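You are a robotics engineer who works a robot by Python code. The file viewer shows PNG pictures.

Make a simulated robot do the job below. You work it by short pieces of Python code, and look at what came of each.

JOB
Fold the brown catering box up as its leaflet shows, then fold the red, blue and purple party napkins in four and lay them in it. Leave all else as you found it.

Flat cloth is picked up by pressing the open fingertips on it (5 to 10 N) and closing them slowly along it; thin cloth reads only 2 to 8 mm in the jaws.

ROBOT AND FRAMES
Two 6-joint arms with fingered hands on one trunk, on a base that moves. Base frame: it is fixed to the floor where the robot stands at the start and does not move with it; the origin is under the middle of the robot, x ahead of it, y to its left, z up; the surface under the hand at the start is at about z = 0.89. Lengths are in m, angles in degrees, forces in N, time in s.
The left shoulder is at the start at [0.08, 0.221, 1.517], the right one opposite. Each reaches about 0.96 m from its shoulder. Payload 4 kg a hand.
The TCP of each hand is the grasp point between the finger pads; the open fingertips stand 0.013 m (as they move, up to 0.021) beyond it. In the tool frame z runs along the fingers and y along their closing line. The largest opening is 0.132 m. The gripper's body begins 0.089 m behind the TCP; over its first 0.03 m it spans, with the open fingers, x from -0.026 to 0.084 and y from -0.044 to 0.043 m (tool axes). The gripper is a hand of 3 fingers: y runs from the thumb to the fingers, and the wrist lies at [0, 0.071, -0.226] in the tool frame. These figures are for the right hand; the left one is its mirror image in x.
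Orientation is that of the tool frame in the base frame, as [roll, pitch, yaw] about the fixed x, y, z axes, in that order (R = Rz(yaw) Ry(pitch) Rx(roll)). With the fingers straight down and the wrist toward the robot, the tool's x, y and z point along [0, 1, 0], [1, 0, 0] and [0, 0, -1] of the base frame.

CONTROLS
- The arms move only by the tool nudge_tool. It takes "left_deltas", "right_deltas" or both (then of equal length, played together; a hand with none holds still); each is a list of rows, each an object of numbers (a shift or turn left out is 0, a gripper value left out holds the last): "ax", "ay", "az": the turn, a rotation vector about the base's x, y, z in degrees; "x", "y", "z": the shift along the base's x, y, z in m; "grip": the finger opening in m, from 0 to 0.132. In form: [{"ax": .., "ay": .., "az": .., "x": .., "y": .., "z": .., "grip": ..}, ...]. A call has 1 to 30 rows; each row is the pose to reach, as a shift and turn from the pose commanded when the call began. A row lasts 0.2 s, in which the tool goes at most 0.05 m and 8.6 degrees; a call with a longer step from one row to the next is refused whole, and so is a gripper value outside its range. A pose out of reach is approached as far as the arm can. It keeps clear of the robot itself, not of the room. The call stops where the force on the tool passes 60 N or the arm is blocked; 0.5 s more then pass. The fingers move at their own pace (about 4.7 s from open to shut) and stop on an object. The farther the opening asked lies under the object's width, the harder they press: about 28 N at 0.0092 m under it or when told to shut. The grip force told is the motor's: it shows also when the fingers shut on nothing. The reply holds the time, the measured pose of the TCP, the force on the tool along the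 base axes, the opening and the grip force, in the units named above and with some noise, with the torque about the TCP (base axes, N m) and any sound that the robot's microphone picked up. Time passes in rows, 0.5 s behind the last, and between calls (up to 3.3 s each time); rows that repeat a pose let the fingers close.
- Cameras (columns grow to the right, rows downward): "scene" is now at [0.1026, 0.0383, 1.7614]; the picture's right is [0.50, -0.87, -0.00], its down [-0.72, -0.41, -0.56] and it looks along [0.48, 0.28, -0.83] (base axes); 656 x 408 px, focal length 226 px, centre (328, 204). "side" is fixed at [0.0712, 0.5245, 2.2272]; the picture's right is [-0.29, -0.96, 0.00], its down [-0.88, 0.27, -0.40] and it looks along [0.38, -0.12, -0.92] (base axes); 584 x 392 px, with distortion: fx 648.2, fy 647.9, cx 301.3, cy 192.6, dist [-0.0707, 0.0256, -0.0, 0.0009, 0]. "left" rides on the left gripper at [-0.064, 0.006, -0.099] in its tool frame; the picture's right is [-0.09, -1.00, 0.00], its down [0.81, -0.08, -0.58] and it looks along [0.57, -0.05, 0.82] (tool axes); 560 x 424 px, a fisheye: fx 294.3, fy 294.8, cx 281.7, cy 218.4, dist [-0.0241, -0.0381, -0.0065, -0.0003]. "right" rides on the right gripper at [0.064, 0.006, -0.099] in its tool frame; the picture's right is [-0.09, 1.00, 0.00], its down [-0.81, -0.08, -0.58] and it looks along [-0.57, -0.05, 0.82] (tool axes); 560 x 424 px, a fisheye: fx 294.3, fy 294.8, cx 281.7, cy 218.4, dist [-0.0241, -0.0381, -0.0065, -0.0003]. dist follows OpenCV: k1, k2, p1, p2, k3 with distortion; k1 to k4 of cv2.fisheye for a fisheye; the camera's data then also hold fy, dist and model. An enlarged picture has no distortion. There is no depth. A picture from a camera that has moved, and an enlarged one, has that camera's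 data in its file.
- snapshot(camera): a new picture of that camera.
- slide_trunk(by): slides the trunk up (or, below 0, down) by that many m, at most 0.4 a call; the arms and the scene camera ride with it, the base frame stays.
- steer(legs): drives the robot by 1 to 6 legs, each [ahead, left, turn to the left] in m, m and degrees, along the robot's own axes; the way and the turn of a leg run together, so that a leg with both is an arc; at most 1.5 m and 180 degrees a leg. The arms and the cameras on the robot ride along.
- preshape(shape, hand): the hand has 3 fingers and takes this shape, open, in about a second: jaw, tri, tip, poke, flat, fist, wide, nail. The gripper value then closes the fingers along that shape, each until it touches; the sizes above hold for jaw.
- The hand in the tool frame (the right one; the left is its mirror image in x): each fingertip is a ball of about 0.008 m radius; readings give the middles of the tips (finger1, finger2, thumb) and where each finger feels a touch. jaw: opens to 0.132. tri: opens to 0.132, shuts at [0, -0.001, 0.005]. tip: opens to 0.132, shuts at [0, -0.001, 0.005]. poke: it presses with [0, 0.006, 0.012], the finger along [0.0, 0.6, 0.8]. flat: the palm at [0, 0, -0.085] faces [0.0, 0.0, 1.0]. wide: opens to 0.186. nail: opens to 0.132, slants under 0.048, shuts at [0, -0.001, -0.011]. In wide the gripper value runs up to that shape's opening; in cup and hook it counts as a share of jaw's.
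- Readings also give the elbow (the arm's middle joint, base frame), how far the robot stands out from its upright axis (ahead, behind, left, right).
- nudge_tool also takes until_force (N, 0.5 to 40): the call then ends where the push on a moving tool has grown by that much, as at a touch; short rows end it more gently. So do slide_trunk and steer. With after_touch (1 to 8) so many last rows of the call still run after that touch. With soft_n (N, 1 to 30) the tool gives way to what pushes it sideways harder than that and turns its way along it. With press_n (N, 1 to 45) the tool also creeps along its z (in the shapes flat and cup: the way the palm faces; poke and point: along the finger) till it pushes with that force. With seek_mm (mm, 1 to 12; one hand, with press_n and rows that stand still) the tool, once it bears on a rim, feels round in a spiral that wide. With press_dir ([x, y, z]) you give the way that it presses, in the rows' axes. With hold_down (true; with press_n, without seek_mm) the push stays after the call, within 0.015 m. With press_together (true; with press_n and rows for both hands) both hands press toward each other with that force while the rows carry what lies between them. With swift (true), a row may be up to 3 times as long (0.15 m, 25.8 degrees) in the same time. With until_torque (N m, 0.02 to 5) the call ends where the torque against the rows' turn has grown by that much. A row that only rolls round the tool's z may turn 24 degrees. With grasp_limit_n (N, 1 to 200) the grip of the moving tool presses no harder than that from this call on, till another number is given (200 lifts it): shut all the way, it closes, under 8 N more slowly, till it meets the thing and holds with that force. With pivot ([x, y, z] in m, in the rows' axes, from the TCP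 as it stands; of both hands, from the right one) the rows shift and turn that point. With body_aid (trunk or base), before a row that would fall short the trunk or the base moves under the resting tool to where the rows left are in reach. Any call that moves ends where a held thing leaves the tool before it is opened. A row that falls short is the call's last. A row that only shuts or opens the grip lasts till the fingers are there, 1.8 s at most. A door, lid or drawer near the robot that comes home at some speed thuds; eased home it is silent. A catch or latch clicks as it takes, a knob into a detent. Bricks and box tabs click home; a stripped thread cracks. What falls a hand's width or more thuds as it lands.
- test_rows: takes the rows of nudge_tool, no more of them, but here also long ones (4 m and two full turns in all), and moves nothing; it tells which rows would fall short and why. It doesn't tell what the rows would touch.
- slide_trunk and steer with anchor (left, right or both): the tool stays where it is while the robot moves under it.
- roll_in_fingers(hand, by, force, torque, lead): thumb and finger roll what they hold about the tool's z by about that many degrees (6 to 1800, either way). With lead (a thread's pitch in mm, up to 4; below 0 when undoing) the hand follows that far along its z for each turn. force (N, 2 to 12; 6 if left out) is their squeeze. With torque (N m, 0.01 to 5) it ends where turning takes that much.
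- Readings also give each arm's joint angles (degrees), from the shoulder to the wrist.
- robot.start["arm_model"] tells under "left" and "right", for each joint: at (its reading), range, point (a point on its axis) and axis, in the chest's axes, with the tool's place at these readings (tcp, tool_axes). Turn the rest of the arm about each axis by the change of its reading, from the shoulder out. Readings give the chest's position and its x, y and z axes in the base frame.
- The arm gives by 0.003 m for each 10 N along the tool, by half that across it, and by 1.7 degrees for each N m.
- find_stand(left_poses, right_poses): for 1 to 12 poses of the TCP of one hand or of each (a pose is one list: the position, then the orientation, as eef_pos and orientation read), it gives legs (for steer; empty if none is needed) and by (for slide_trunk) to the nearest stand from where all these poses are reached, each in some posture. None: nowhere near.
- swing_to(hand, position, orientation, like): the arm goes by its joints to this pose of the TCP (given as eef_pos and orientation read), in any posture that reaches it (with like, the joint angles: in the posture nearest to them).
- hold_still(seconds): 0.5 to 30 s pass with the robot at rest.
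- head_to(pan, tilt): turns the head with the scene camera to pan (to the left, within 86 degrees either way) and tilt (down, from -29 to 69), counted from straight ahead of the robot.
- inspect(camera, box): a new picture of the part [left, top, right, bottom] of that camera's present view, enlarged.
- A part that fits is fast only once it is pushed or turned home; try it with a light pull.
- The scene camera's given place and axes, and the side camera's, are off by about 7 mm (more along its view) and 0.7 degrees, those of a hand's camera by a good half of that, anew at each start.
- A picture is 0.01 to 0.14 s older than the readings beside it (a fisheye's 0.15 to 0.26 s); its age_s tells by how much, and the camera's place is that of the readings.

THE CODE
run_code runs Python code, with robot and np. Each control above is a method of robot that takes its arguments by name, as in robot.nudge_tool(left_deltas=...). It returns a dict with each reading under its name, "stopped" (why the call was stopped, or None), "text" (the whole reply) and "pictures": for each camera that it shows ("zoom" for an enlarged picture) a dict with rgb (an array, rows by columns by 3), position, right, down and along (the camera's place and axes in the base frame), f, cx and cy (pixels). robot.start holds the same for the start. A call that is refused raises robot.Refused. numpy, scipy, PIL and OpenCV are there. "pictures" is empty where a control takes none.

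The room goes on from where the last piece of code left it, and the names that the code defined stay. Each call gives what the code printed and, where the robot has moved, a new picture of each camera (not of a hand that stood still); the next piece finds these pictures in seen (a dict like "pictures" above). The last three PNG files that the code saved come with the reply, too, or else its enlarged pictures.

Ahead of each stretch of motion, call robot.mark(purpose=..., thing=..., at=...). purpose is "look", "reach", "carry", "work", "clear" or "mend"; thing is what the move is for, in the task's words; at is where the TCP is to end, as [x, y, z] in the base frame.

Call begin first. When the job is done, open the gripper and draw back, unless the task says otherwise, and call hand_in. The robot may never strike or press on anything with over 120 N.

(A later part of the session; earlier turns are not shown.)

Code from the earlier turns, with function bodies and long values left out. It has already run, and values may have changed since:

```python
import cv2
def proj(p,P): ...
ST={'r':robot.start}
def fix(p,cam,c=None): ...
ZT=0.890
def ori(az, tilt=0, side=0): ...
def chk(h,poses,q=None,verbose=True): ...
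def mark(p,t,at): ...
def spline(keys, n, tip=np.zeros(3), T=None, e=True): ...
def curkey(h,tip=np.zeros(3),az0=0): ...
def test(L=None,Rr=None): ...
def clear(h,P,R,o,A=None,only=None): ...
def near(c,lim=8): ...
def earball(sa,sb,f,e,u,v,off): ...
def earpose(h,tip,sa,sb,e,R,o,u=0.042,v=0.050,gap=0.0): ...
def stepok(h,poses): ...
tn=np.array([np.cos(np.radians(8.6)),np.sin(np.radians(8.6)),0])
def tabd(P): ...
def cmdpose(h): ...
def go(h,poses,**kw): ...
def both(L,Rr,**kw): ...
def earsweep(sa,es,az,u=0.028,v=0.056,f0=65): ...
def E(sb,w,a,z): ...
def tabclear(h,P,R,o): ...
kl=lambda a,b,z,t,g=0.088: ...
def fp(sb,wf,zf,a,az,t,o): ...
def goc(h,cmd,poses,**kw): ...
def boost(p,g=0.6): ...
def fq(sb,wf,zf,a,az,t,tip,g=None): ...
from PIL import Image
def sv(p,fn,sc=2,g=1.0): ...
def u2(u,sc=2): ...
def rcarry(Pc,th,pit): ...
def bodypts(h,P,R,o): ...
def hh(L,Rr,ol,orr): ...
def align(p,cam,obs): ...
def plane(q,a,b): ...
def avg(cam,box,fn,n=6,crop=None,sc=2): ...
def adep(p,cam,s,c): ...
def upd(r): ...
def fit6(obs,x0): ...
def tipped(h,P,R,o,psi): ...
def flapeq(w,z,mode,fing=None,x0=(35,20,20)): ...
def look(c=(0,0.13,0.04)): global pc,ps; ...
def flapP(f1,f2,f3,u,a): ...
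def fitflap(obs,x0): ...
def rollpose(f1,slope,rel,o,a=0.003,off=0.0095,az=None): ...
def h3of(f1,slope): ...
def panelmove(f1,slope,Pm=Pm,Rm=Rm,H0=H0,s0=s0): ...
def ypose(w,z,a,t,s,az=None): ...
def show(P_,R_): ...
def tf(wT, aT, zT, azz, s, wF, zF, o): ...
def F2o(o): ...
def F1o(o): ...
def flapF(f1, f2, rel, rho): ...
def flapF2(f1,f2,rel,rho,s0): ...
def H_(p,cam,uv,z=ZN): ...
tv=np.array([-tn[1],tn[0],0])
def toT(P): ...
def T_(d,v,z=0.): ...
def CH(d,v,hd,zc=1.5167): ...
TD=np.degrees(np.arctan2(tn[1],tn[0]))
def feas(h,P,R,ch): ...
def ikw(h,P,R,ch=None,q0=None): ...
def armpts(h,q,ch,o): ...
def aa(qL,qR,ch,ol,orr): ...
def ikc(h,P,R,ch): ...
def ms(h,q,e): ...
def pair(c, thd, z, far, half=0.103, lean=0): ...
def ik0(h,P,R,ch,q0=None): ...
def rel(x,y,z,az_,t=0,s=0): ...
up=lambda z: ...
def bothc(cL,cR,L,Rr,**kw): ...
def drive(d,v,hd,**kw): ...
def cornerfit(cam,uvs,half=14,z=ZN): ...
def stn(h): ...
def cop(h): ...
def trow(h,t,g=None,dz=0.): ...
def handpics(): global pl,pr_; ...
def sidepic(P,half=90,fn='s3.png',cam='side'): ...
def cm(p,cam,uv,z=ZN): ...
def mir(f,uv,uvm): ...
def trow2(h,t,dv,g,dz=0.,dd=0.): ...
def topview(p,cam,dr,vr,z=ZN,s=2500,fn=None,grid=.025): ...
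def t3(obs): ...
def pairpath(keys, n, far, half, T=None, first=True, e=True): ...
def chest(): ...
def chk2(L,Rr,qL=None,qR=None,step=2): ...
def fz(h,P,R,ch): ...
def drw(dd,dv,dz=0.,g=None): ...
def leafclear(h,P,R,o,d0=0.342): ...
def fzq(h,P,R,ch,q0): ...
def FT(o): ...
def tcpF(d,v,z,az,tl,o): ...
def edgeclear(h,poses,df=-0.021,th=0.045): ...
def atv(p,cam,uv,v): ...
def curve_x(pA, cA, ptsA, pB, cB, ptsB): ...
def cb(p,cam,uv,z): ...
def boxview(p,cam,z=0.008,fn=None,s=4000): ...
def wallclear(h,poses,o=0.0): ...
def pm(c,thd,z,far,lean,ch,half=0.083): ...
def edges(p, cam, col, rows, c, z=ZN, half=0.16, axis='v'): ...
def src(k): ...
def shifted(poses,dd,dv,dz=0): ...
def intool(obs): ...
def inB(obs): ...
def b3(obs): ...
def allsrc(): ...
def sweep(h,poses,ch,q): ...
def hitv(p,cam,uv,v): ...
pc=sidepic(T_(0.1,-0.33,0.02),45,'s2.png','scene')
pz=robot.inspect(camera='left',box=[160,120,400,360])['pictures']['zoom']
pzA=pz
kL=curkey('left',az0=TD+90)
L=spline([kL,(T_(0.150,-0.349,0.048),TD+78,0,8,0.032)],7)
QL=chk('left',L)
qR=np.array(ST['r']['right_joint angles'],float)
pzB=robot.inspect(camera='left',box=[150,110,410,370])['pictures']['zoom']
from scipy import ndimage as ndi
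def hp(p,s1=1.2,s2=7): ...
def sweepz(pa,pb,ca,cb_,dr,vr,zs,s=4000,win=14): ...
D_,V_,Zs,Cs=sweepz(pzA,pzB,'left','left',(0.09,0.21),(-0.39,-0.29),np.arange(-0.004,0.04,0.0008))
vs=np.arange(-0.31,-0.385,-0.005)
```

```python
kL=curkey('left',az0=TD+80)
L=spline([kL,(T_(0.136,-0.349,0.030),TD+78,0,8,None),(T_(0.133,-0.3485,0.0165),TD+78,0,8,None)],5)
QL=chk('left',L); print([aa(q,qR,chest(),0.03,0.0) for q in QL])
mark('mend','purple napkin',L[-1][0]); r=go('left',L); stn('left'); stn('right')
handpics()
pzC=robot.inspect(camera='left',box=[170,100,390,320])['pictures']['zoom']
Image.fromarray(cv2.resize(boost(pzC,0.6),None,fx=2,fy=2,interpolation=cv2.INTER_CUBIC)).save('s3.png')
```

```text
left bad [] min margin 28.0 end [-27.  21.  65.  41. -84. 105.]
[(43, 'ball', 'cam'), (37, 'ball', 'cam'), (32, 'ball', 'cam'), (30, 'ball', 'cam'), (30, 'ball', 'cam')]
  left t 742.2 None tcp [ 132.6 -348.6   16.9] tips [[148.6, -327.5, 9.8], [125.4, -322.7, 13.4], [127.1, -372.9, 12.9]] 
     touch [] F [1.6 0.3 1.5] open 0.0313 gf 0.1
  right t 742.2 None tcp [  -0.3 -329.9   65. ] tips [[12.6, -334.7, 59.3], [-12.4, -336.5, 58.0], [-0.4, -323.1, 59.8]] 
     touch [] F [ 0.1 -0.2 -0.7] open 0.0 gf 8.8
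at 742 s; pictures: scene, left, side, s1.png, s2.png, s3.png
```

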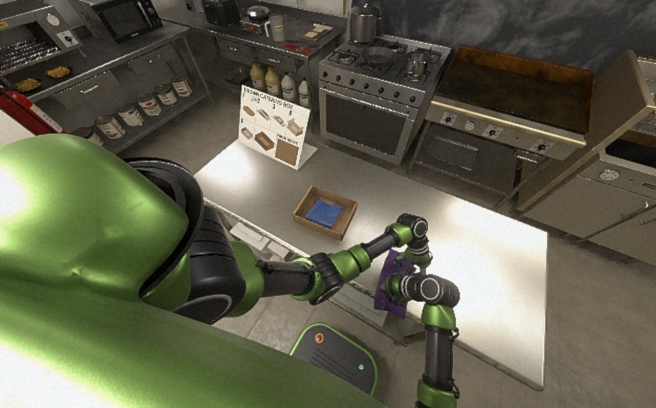

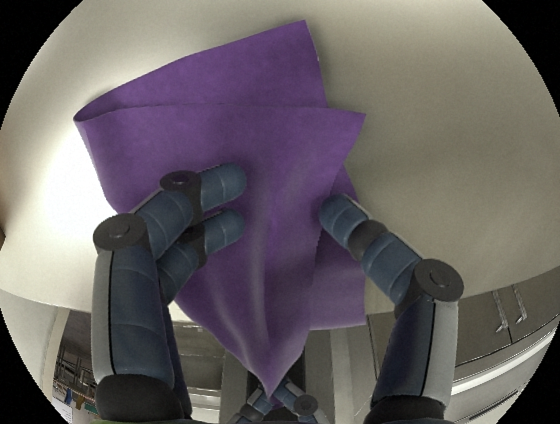

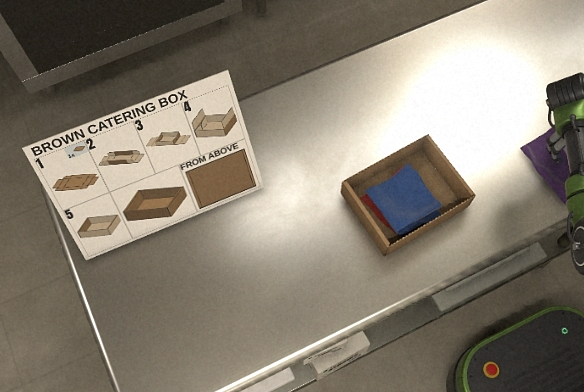

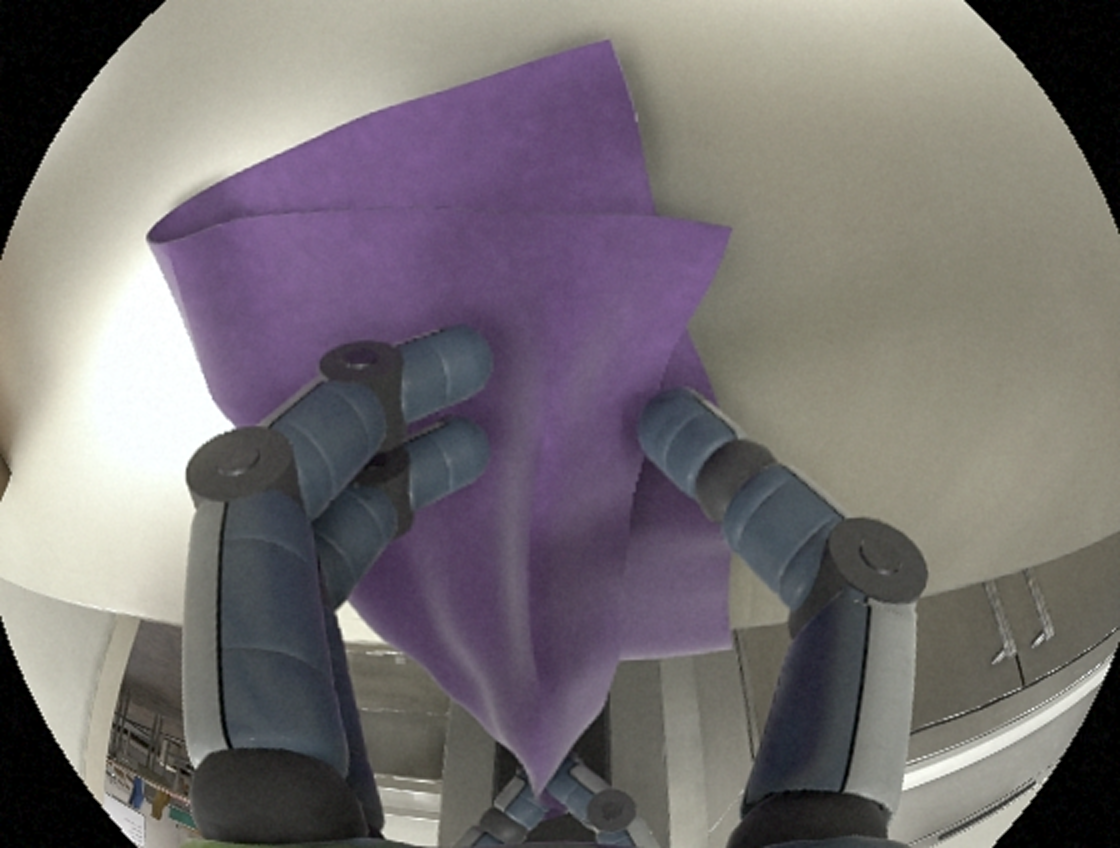

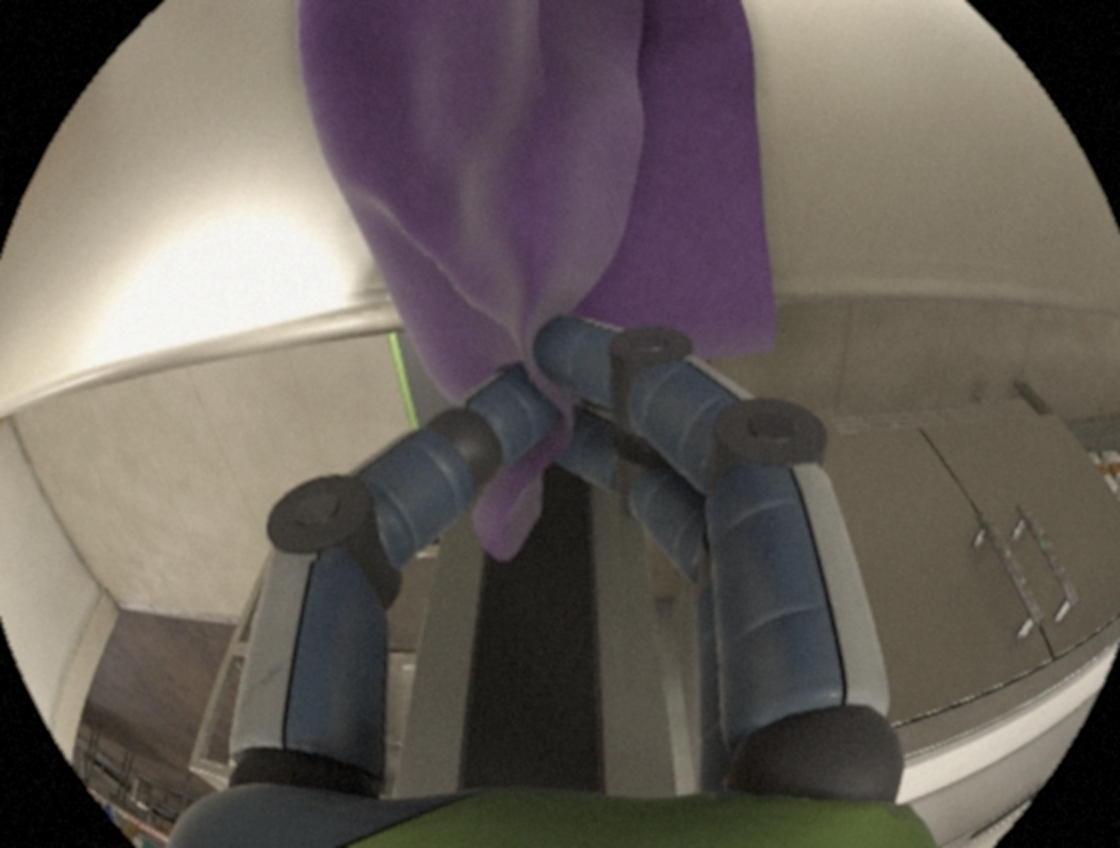

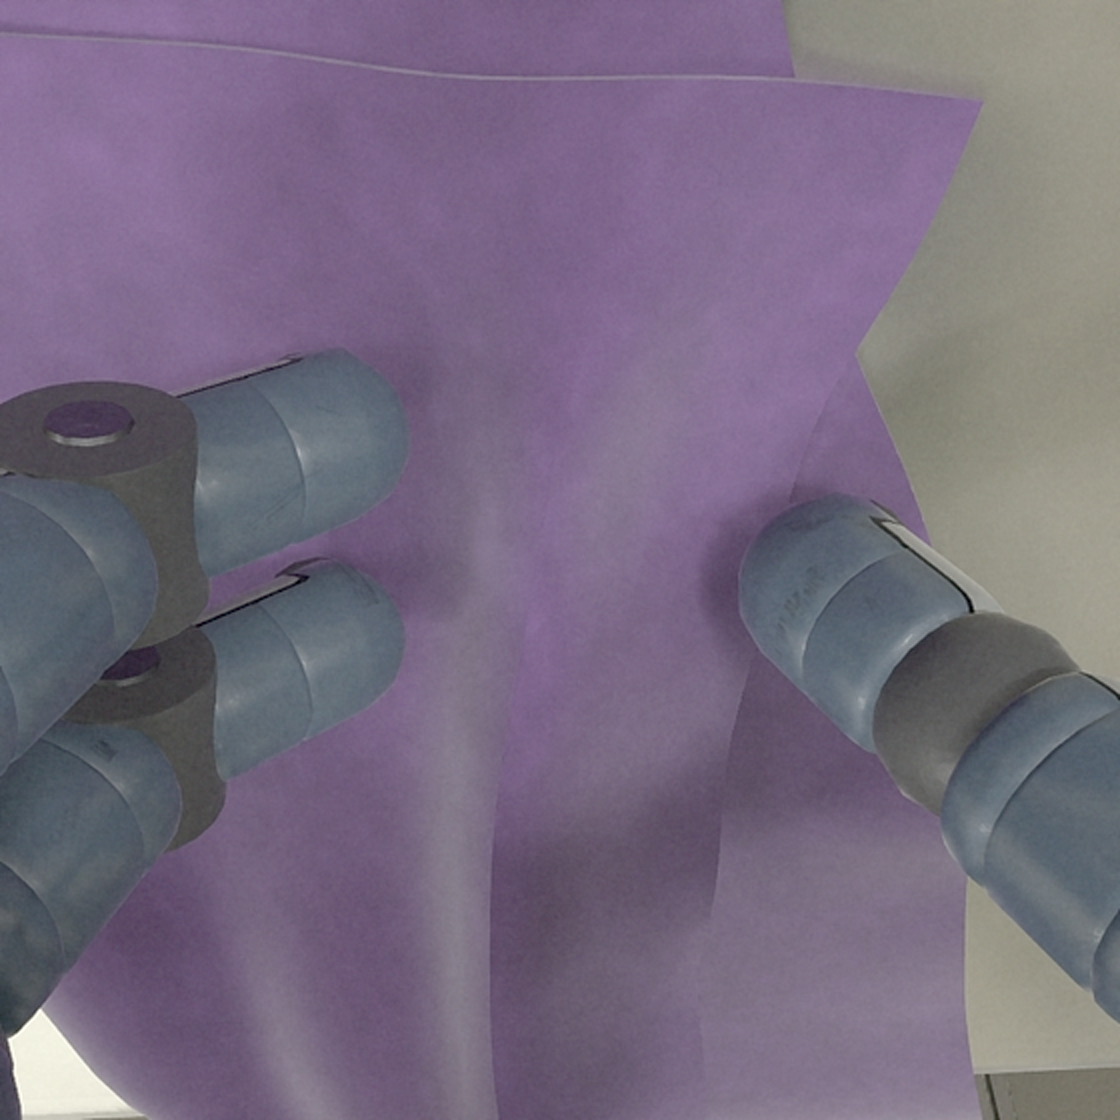

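```python
P0=cmdpose('left')[0]
mark('mend','purple napkin',P0)
rows=[drw(0,0,-0.0015,g) for g in (0.028,0.023,0.018,0.014)]
r=upd(robot.nudge_tool(left_deltas=rows,grasp_limit_n=9)); stn('left')
pzC=robot.inspect(camera='left',box=[170,100,390,320])['pictures']['zoom']
Image.fromarray(cv2.resize(boost(pzC,0.6),None,fx=2,fy=2,interpolation=cv2.INTER_CUBIC)).save('s3.png')
```

```text
left t 744.1 None tcp [ 133.  -348.2   15.1] tips [[146.3, -340.6, 11.0], [122.8, -335.2, 12.8], [131.3, -356.5, 13.0]] 
     touch [] F [2.1 0.2 0.6] open 0.011 gf 2.8
at 744 s; pictures: scene, left, side, s3.png
```

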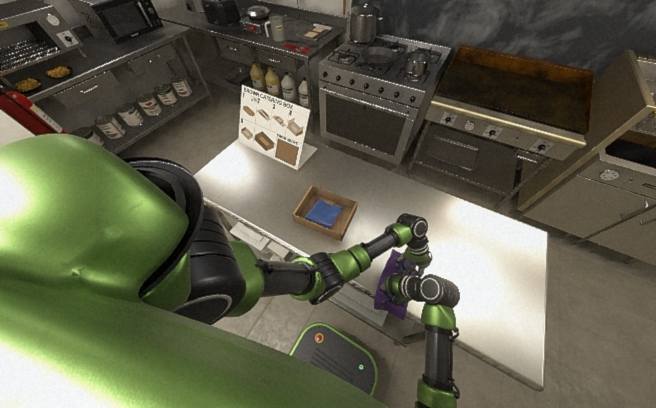

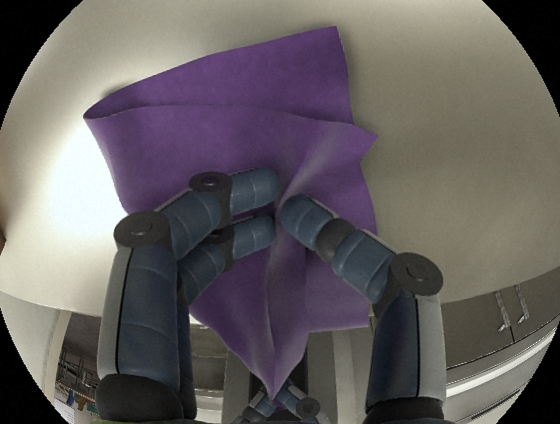

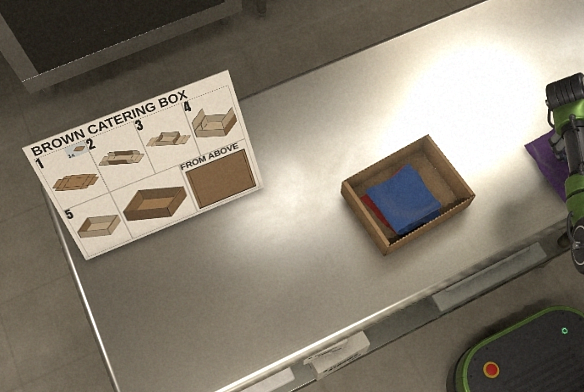

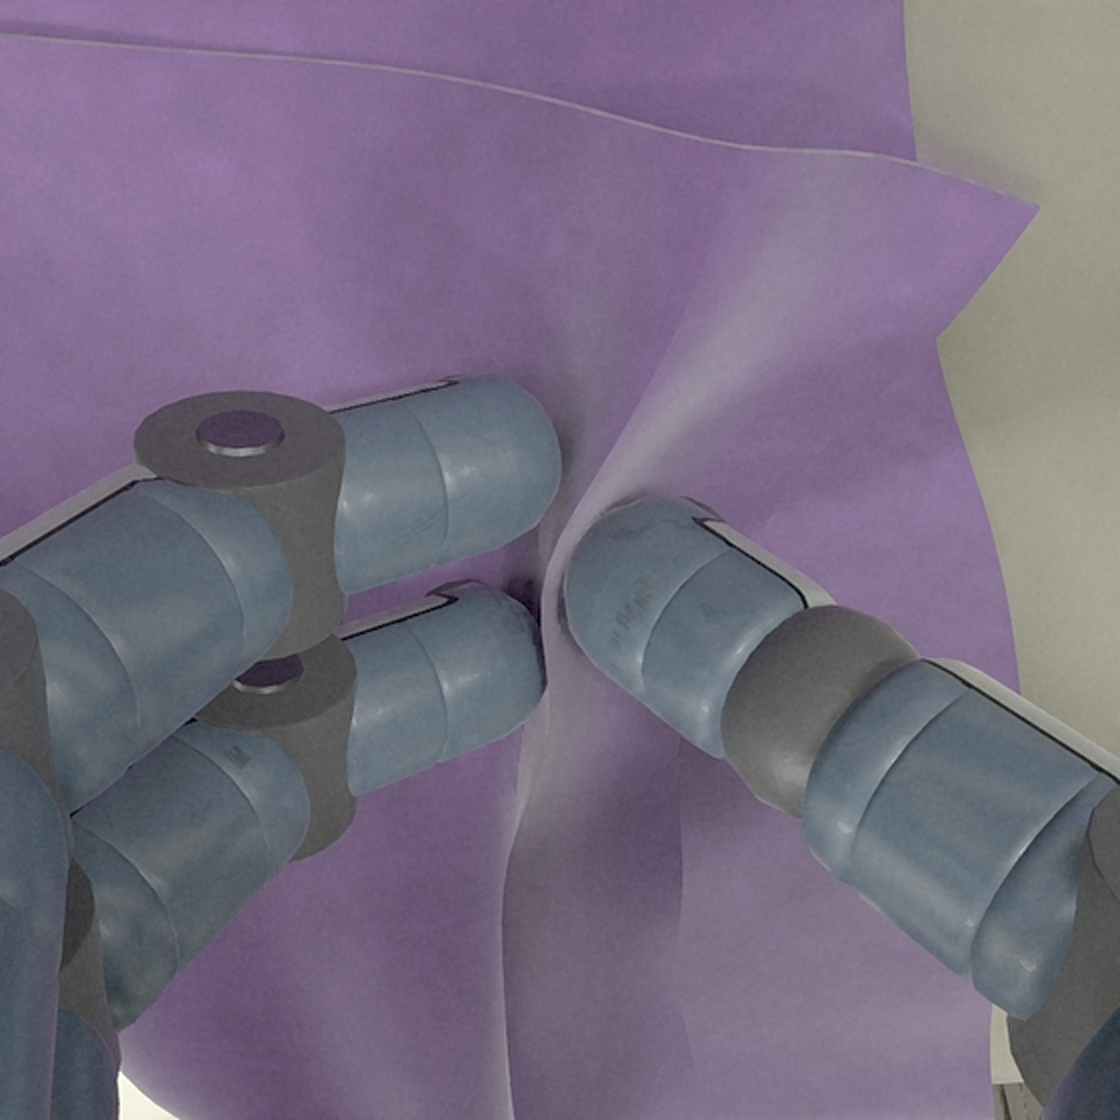

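```python
rows=[drw(0,0,-0.0008,g) for g in (0.005,0.0,0.0)]
r=upd(robot.nudge_tool(left_deltas=rows,grasp_limit_n=9)); stn('left')
pzC=robot.inspect(camera='left',box=[170,100,390,320])['pictures']['zoom']
Image.fromarray(cv2.resize(boost(pzC,0.6),None,fx=2,fy=2,interpolation=cv2.INTER_CUBIC)).save('s3.png')
```

```text
left t 745.5 None tcp [ 132.6 -348.3   14.9] tips [[145.1, -343.7, 9.1], [122.3, -338.7, 12.7], [130.6, -353.3, 13.0]] 
     touch [] F [1.7 0.4 1. ] open 0.0046 gf 9.7
at 745 s; pictures: scene, left, side, s3.png
```

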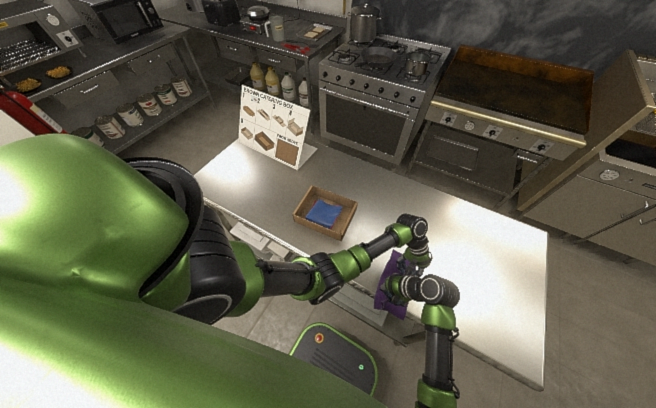

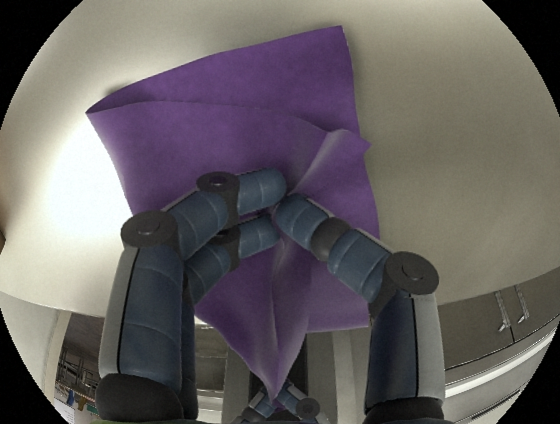

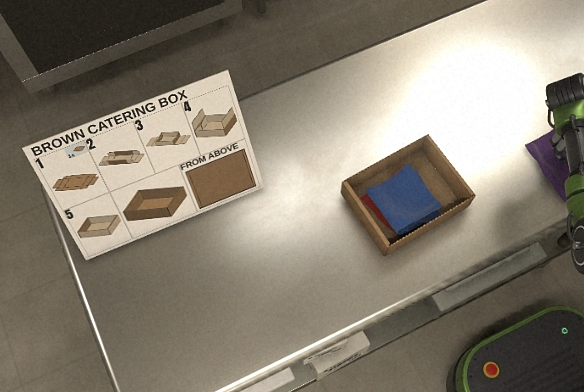

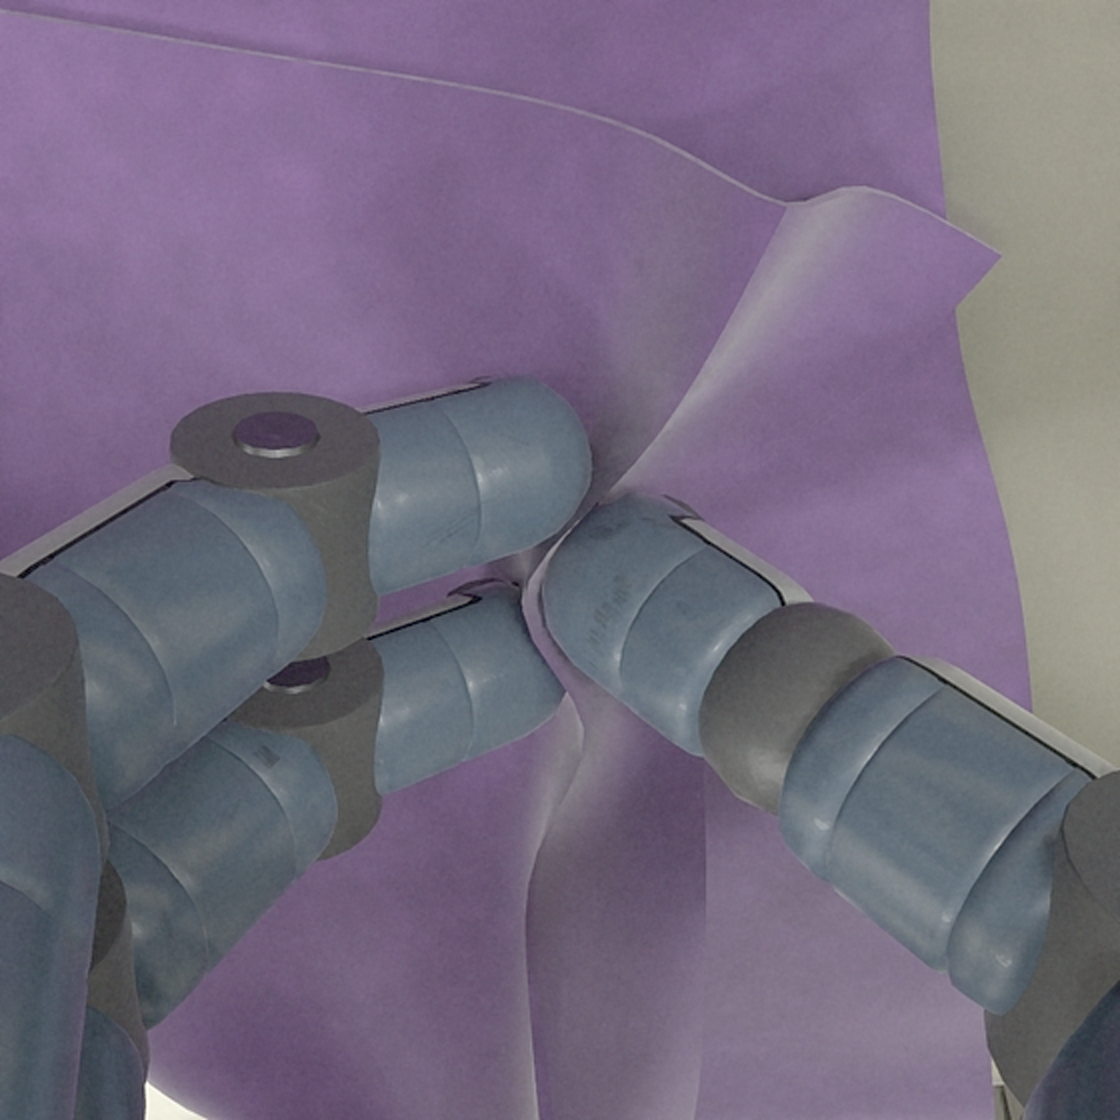

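```python
kL=curkey('left',az0=TD+80); kR=curkey('right',az0=TD-90); T=[0,4,8,11]
L=spline([kL,(T_(0.138,-0.344,0.036),TD+80,0,8,None),(T_(0.148,-0.331,0.070),TD+86,0,8,None),(T_(0.155,-0.318,0.088),TD+90,0,8,None)],11,T=T)
Rr=spline([kR,(T_(0.001,-0.329,0.067),TD-91,0,0,None),(T_(0.006,-0.324,0.078),TD-91,0,0,None),(T_(0.012,-0.318,0.088),TD-90,0,0,None)],11,T=T)
print([round(1000*np.linalg.norm(a[0]-b[0])) for a,b in zip(L,Rr)])
ok=test(L,Rr) and stepok('left',L) and stepok('right',Rr); QL,QR=chk2(L,Rr,step=1)
if ok:
    mark('mend','purple napkin',Rr[-1][0]); r=both(L,Rr); stn('left'); stn('right'); handpics()
    pC=sidepic(T_(0.08,-0.32,0.04),half=50,fn='s3.png',cam='scene')
```

```text
[143, 142, 142, 141, 141, 141, 142, 143, 143, 143, 143]
left max step [0.013 2.141] 11
right max step [0.005 0.365] 11
left bad [] min margin 26.2 end [-23.  19.  81.  39. -89. 119.]
right bad [] min margin 24.5 end [-20. -11. 117.  37. -90. 115.]
[(26, 'ball', 'cam'), (26, 'ball', 'cam'), (27, 'ball', 'cam'), (29, 'ball', 'cam'), (31, 'ball', 'cam'), (34, 'ball', 'cam'), (38, 'ball', 'cam'), (40, 'ball', 'cam'), (41, 'palm', 'cam'), (42, 'palm', 'cam'), (42, 'palm', 'cam')]
  left t 748.2 None tcp [ 155.4 -317.8   87.6] tips [[166.6, -310.6, 81.8], [143.2, -310.7, 85.4], [154.6, -323.1, 85.7]] 
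     touch [] F [ 1.8 -0.2 -0.2] open 0.0032 gf 9.1
  right t 748.2 None tcp [  11.5 -317.9   88. ] tips [[24.3, -322.8, 82.3], [-0.7, -324.5, 81.0], [11.4, -311.1, 82.8]] 
     touch [] F [ 0.3 -0.8 -1. ] open 0.0 gf 9.1
at 748 s; pictures: scene, right, left, side, s1.png, s2.png, s3.png
```

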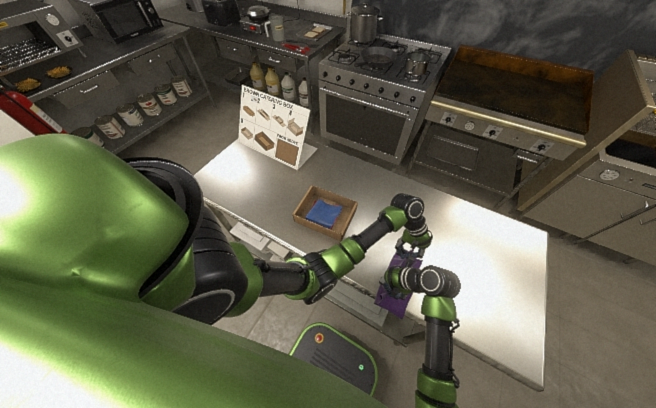

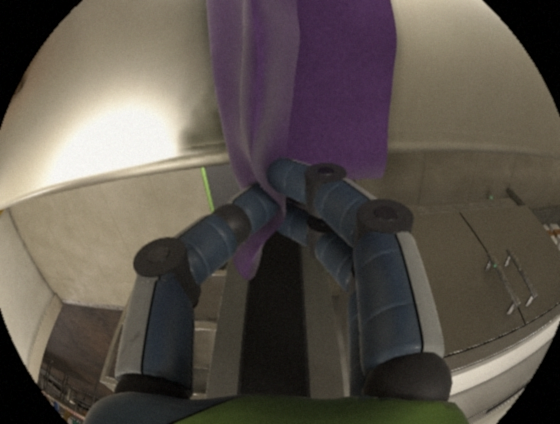

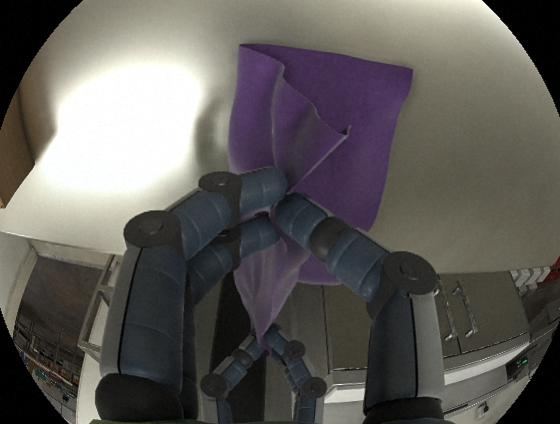

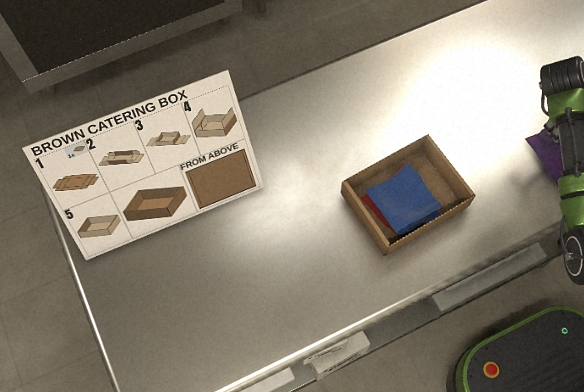

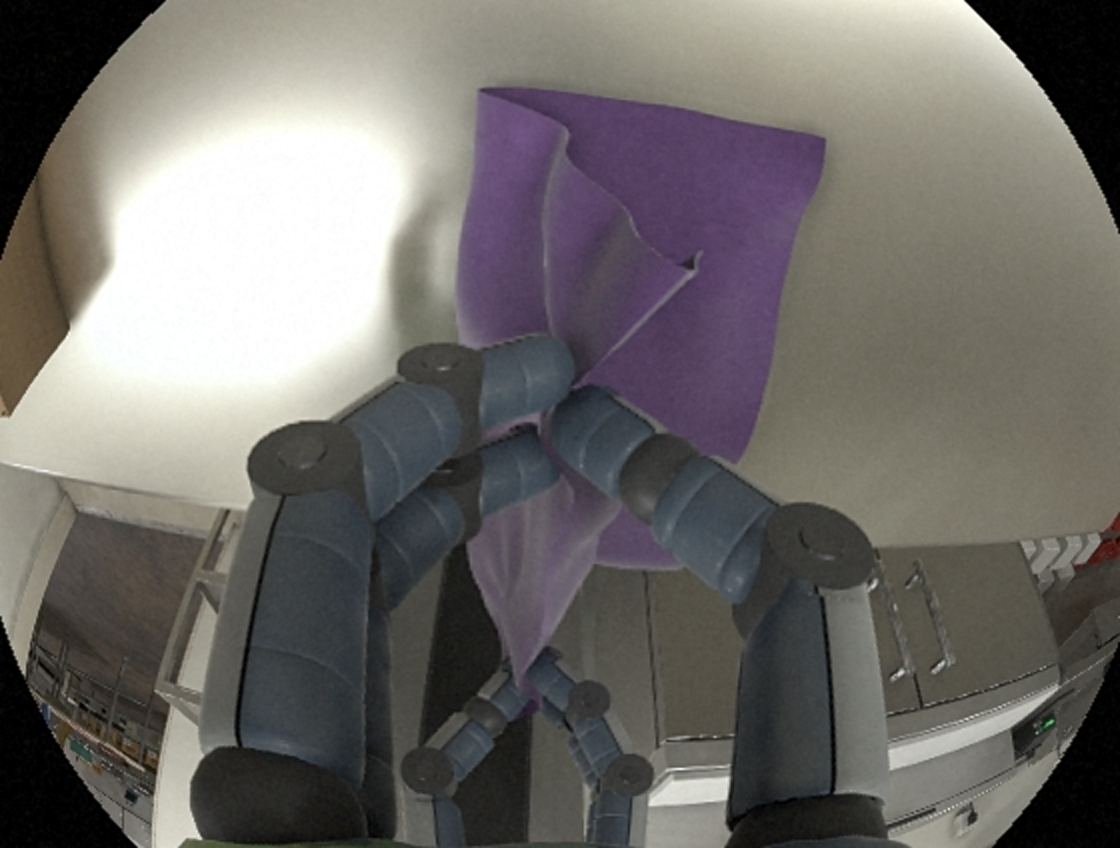

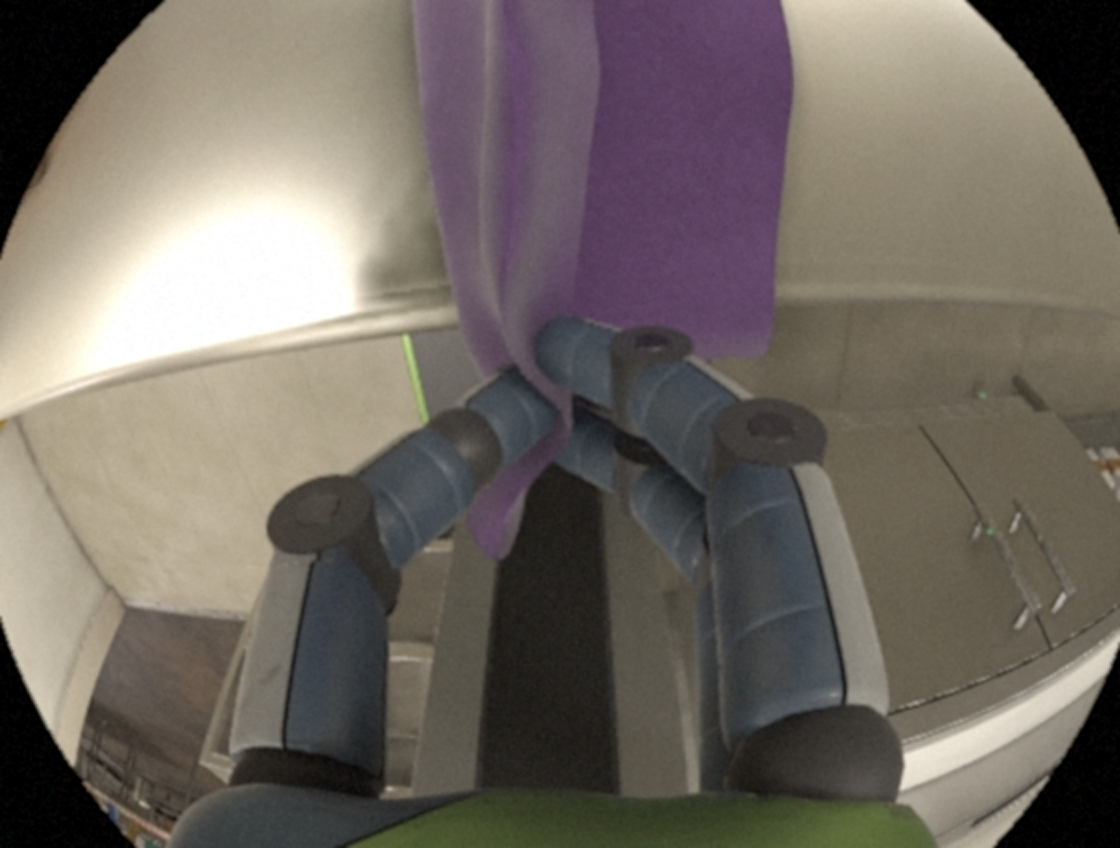

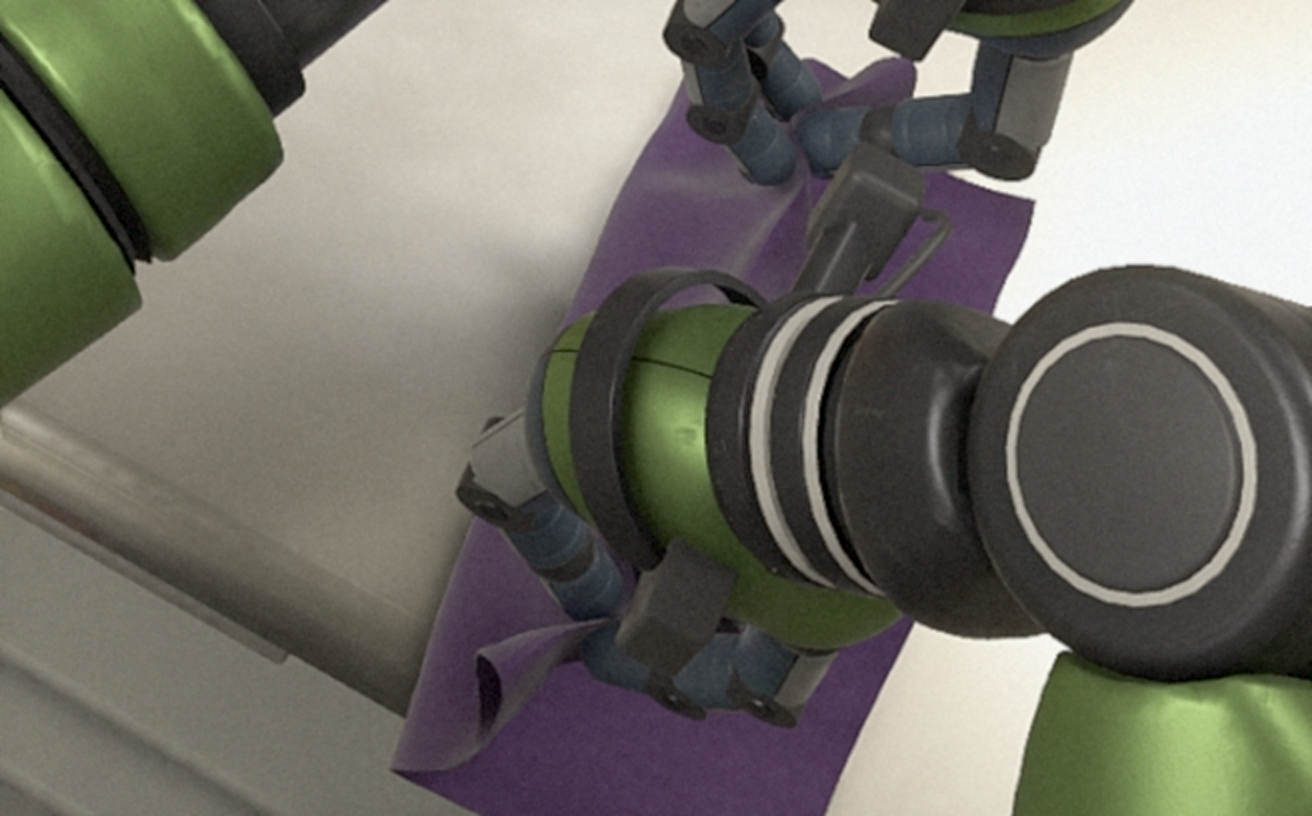

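```python
pz=robot.inspect(camera='left',box=[200,220,340,380])['pictures']['zoom']
Image.fromarray(cv2.resize(boost(pz,0.55),None,fx=2,fy=2,interpolation=cv2.INTER_CUBIC)).save('s1.png')
pz2=robot.inspect(camera='right',box=[170,0,370,230])['pictures']['zoom']
Image.fromarray(cv2.resize(boost(pz2,0.55),None,fx=2,fy=2,interpolation=cv2.INTER_CUBIC)).save('s2.png')
print(ST['r']['chest position'])
qL=np.array(ST['r']['left_joint angles'],float); qR=np.array(ST['r']['right_joint angles'],float)
def pr2(dR,v,z,lean,sep=0.145,sdR=0,sdL=8,dv=0,dz=0):
    return {'left':(T_(dR+sep,v+dv,z+dz),ori(TD+90,lean,sdL)),'right':(T_(dR,v,z),ori(TD-90,-lean,sdR))}
for zc in (1.52,1.583):
  ch=CH(-0.3536,-0.2693,8.3,zc)
  for dR,sdR in ((0.012,0),(0.05,0),(0.08,0),(0.012,8),(0.012,-8)):
    path=[(dR,-0.30,0.15,0),(dR,-0.27,0.20,0),(dR,-0.24,0.24,0),(dR,-0.29,0.19,0),(dR,-0.35,0.135,0),(dR,-0.40,0.10,0),(dR,-0.34,0.095,12),(dR,-0.275,0.024,30)]
    print(zc,dR,sdR)
    for h,q in (('left',qL),('right',qR)):
        print('   ',h,sweep(h,[pr2(*p,sdR=sdR)[h] for p in path],ch,q)[0])
```

```text
[0.0512, -0.2652, 1.52]
1.52 0.012 0
    left [' 17/89', '  9/97', '  2/102', ' 11/94', ' 23/83', ' 32/72', ' 30/79', ' 28/63']
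    right [' 17/123', ' 12/127', '  8/128', ' 12/127', ' 14/124', ' 13/120', ' 18/117', ' 25/93']
1.52 0.05 0
    left [' 18/81', ' 10/88', '  3/93', ' 13/86', ' 24/74', ' 34/62', ' 30/70', ' 29/52']
    right [' 16/118', ' 11/121', '  8/122', ' 11/121', ' 13/118', ' 13/115', ' 17/112', ' 26/88']
1.52 0.08 0
    left [' 20/73', ' 12/81', '  5/86', ' 14/79', ' 26/66', ' 36/52', ' 31/62', ' 30/39']
    right [' 15/113', ' 11/116', '  8/117', ' 11/117', ' 13/113', ' 13/110', ' 17/107', ' 26/83']
1.52 0.012 8
    left [' 17/89', '  9/97', '  2/102', ' 11/94', ' 23/83', ' 32/72', ' 30/79', ' 28/63']
    right [' 19/127', ' 15/131', ' 13/132', ' 15/131', ' 18/128', ' 21/124', ' 25/121', ' 30/97']
1.52 0.012 -8
    left [' 17/89', '  9/97', '  2/102', ' 11/94', ' 23/83', ' 32/72', ' 30/79', ' 28/63']
    right [' 11/118', '  7/122', '  5/123', '  7/122', '  8/119', '  7/115', ' 12/112', ' 21/89']
1.583 0.012 0
    left [' 24/81', ' 16/90', '  9/96', ' 19/87', ' 31/73', ' 40/60', ' 36/68', ' 33/43']
    right [' 26/115', ' 21/120', ' 18/122', ' 21/120', ' 23/115', ' 21/110', ' 28/107', ' 36/82']
1.583 0.05 0
    left [' 26/72', ' 17/81', ' 10/88', ' 20/79', ' 32/64', ' 43/48', ' 37/57', ' 14(elbow)/16']
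    right [' 24/110', ' 20/114', ' 17/117', ' 20/114', ' 22/109', ' 21/105', ' 27/102', ' 37/76']
1.583 0.08 0
    left [' 28/63', ' 19/74', ' 12/81', ' 22/71', ' 34/54', ' 31/33', ' 39/47', 'NO(elbow)/22']
    right [' 24/105', ' 20/110', ' 17/112', ' 19/110', ' 21/105', ' 21/100', ' 26/98', ' 37/71']
1.583 0.012 8
    left [' 24/81', ' 16/90', '  9/96', ' 19/87', ' 31/73', ' 40/60', ' 36/68', ' 33/43']
    right [' 27/119', ' 22/124', ' 20/126', ' 22/124', ' 28/118', ' 29/114', ' 35/111', ' 41/85']
1.583 0.012 -8
    left [' 24/81', ' 16/90', '  9/96', ' 19/87', ' 31/73', ' 40/60', ' 36/68', ' 33/43']
    right [' 19/110', ' 16/115', ' 13/117', ' 15/115', ' 16/110', ' 15/106', ' 21/103', ' 32/77']
at 748 s; pictures: s1.png, s2.png
```

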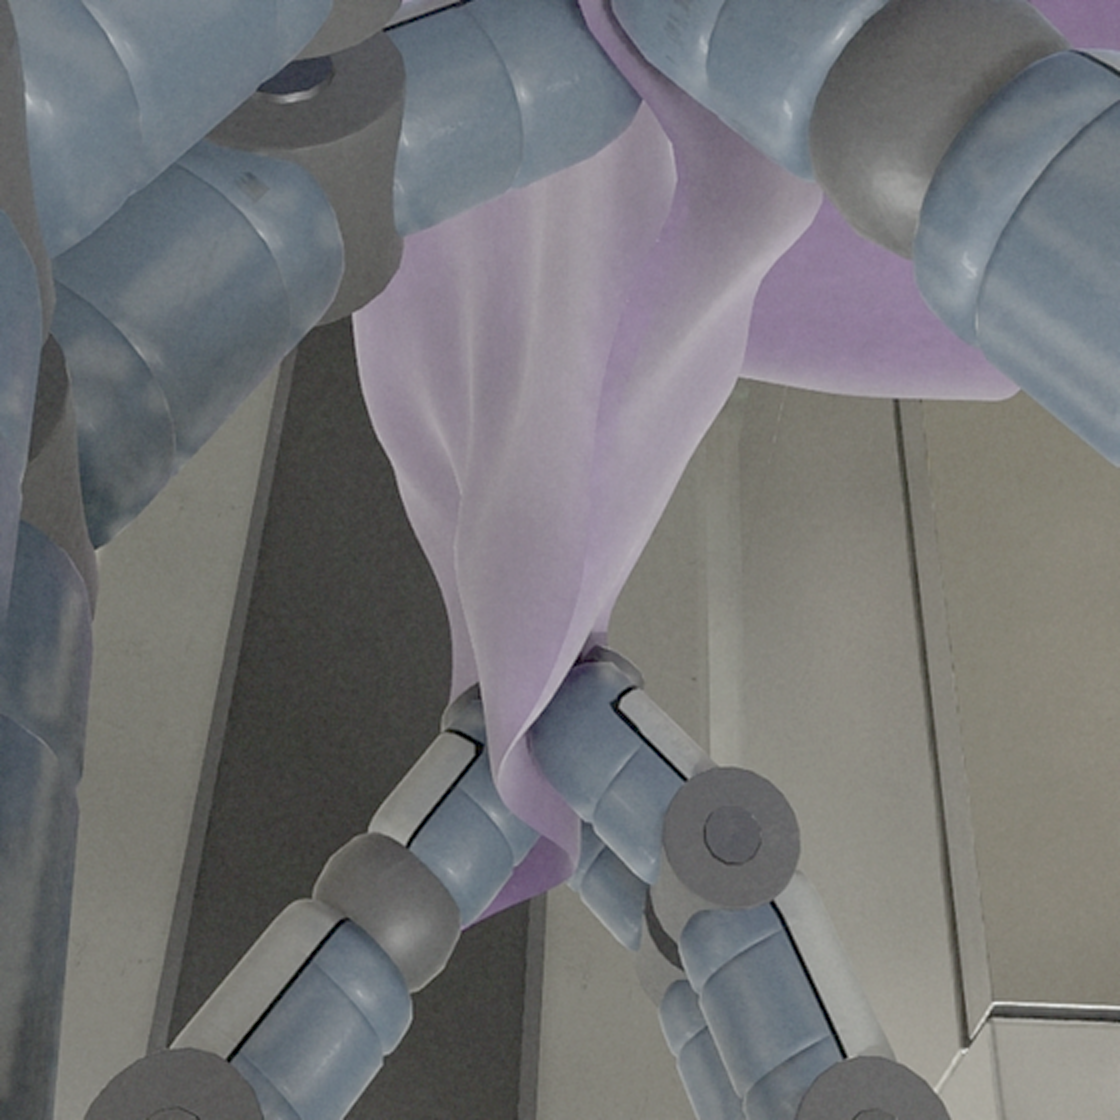

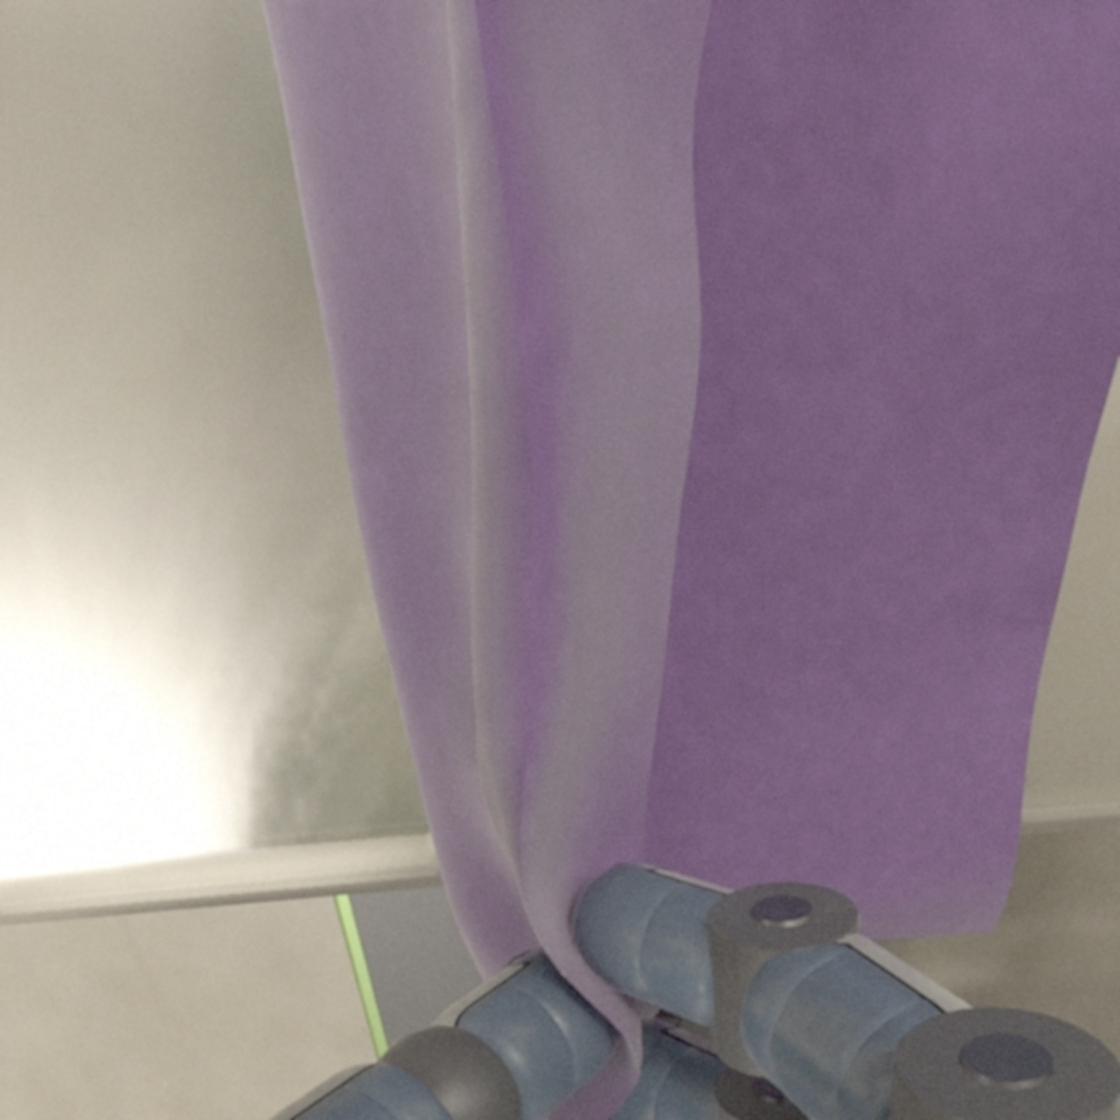

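```python
mark('mend','purple napkin',T_(0.012,-0.25,0.245))
r=upd(robot.slide_trunk(by=0.06)); print(r['chest position']); stn('left'); stn('right')
def pp(keys,n,T=None,e=True,sdL=8):
    # keys: (dR,v,z,lean,grip,sep,dv,dz)
    KL=[curkey('left',az0=TD+90)]; KR=[curkey('right',az0=TD-90)]
    for dR,v,z,ln,g,sep,dv,dz in keys:
        th=np.degrees(np.arctan2(dv,sep))
        KL.append((T_(dR+sep,v+dv,z+dz),TD+90+th,ln,sdL,g)); KR.append((T_(dR,v,z),TD-90+th,-ln,0,g))
    return spline(KL,n,T=T,e=e),spline(KR,n,T=T,e=e)
L,Rr=pp([(0.012,-0.285,0.205,0,None,0.146,0,-0.001),(0.012,-0.25,0.247,0,None,0.147,0,-0.002)],12,T=[0,1,1.9])
ok=test(L,Rr) and stepok('left',L) and stepok('right',Rr); QL,QR=chk2(L,Rr,step=3)
if ok and (ST['r']['left_opening']>0.002):
    r=both(L,Rr); stn('left'); stn('right'); handpics()
    pC=sidepic(T_(0.08,-0.25,0.12),half=70,fn='s3.png',cam='scene')
```

```text
[0.0514, -0.2653, 1.5797]
  left t 749.6 None tcp [ 155.  -318.   146.9] tips [[166.1, -310.8, 141.1], [142.8, -310.9, 144.7], [154.1, -323.3, 145.0]] 
     touch [] F [ 1.6 -0.8  0.7] open 0.0032 gf 8.7
  right t 749.6 None tcp [  12.1 -318.   147.5] tips [[24.9, -322.9, 141.8], [-0.2, -324.6, 140.5], [12.0, -311.2, 142.3]] 
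     touch [] F [ 0.2 -0.4 -1. ] open 0.0 gf 8.8
left max step [0.013 0.068] 12
right max step [0.013 0.022] 12
left bad [] min margin 9.0 end [ -15.   20.   97.   42. -106.  125.]
right bad [] min margin 16.1 end [-31.  -1. 125.  34. -99. 134.]
[(42, 'palm', 'cam'), (43, 'palm', 'cam'), (45, 'palm', 'cam'), (39, 'fore', 'palm')]
  left t 752.7 None tcp [ 159.2 -249.8  245.4] tips [[170.4, -242.7, 239.6], [147.1, -242.6, 243.2], [158.3, -255.1, 243.5]] 
     touch [] F [ 1.4 -0.5  0.5] open 0.0032 gf 8.6
  right t 752.7 None tcp [  12.1 -250.   247.7] tips [[24.9, -254.9, 242.0], [-0.1, -256.6, 240.7], [12.0, -243.2, 242.5]] 
     touch [] F [ 0.6 -0.3 -0.5] open 0.0 gf 8.9
at 755 s; pictures: scene, right, left, side, s1.png, s2.png, s3.png
```

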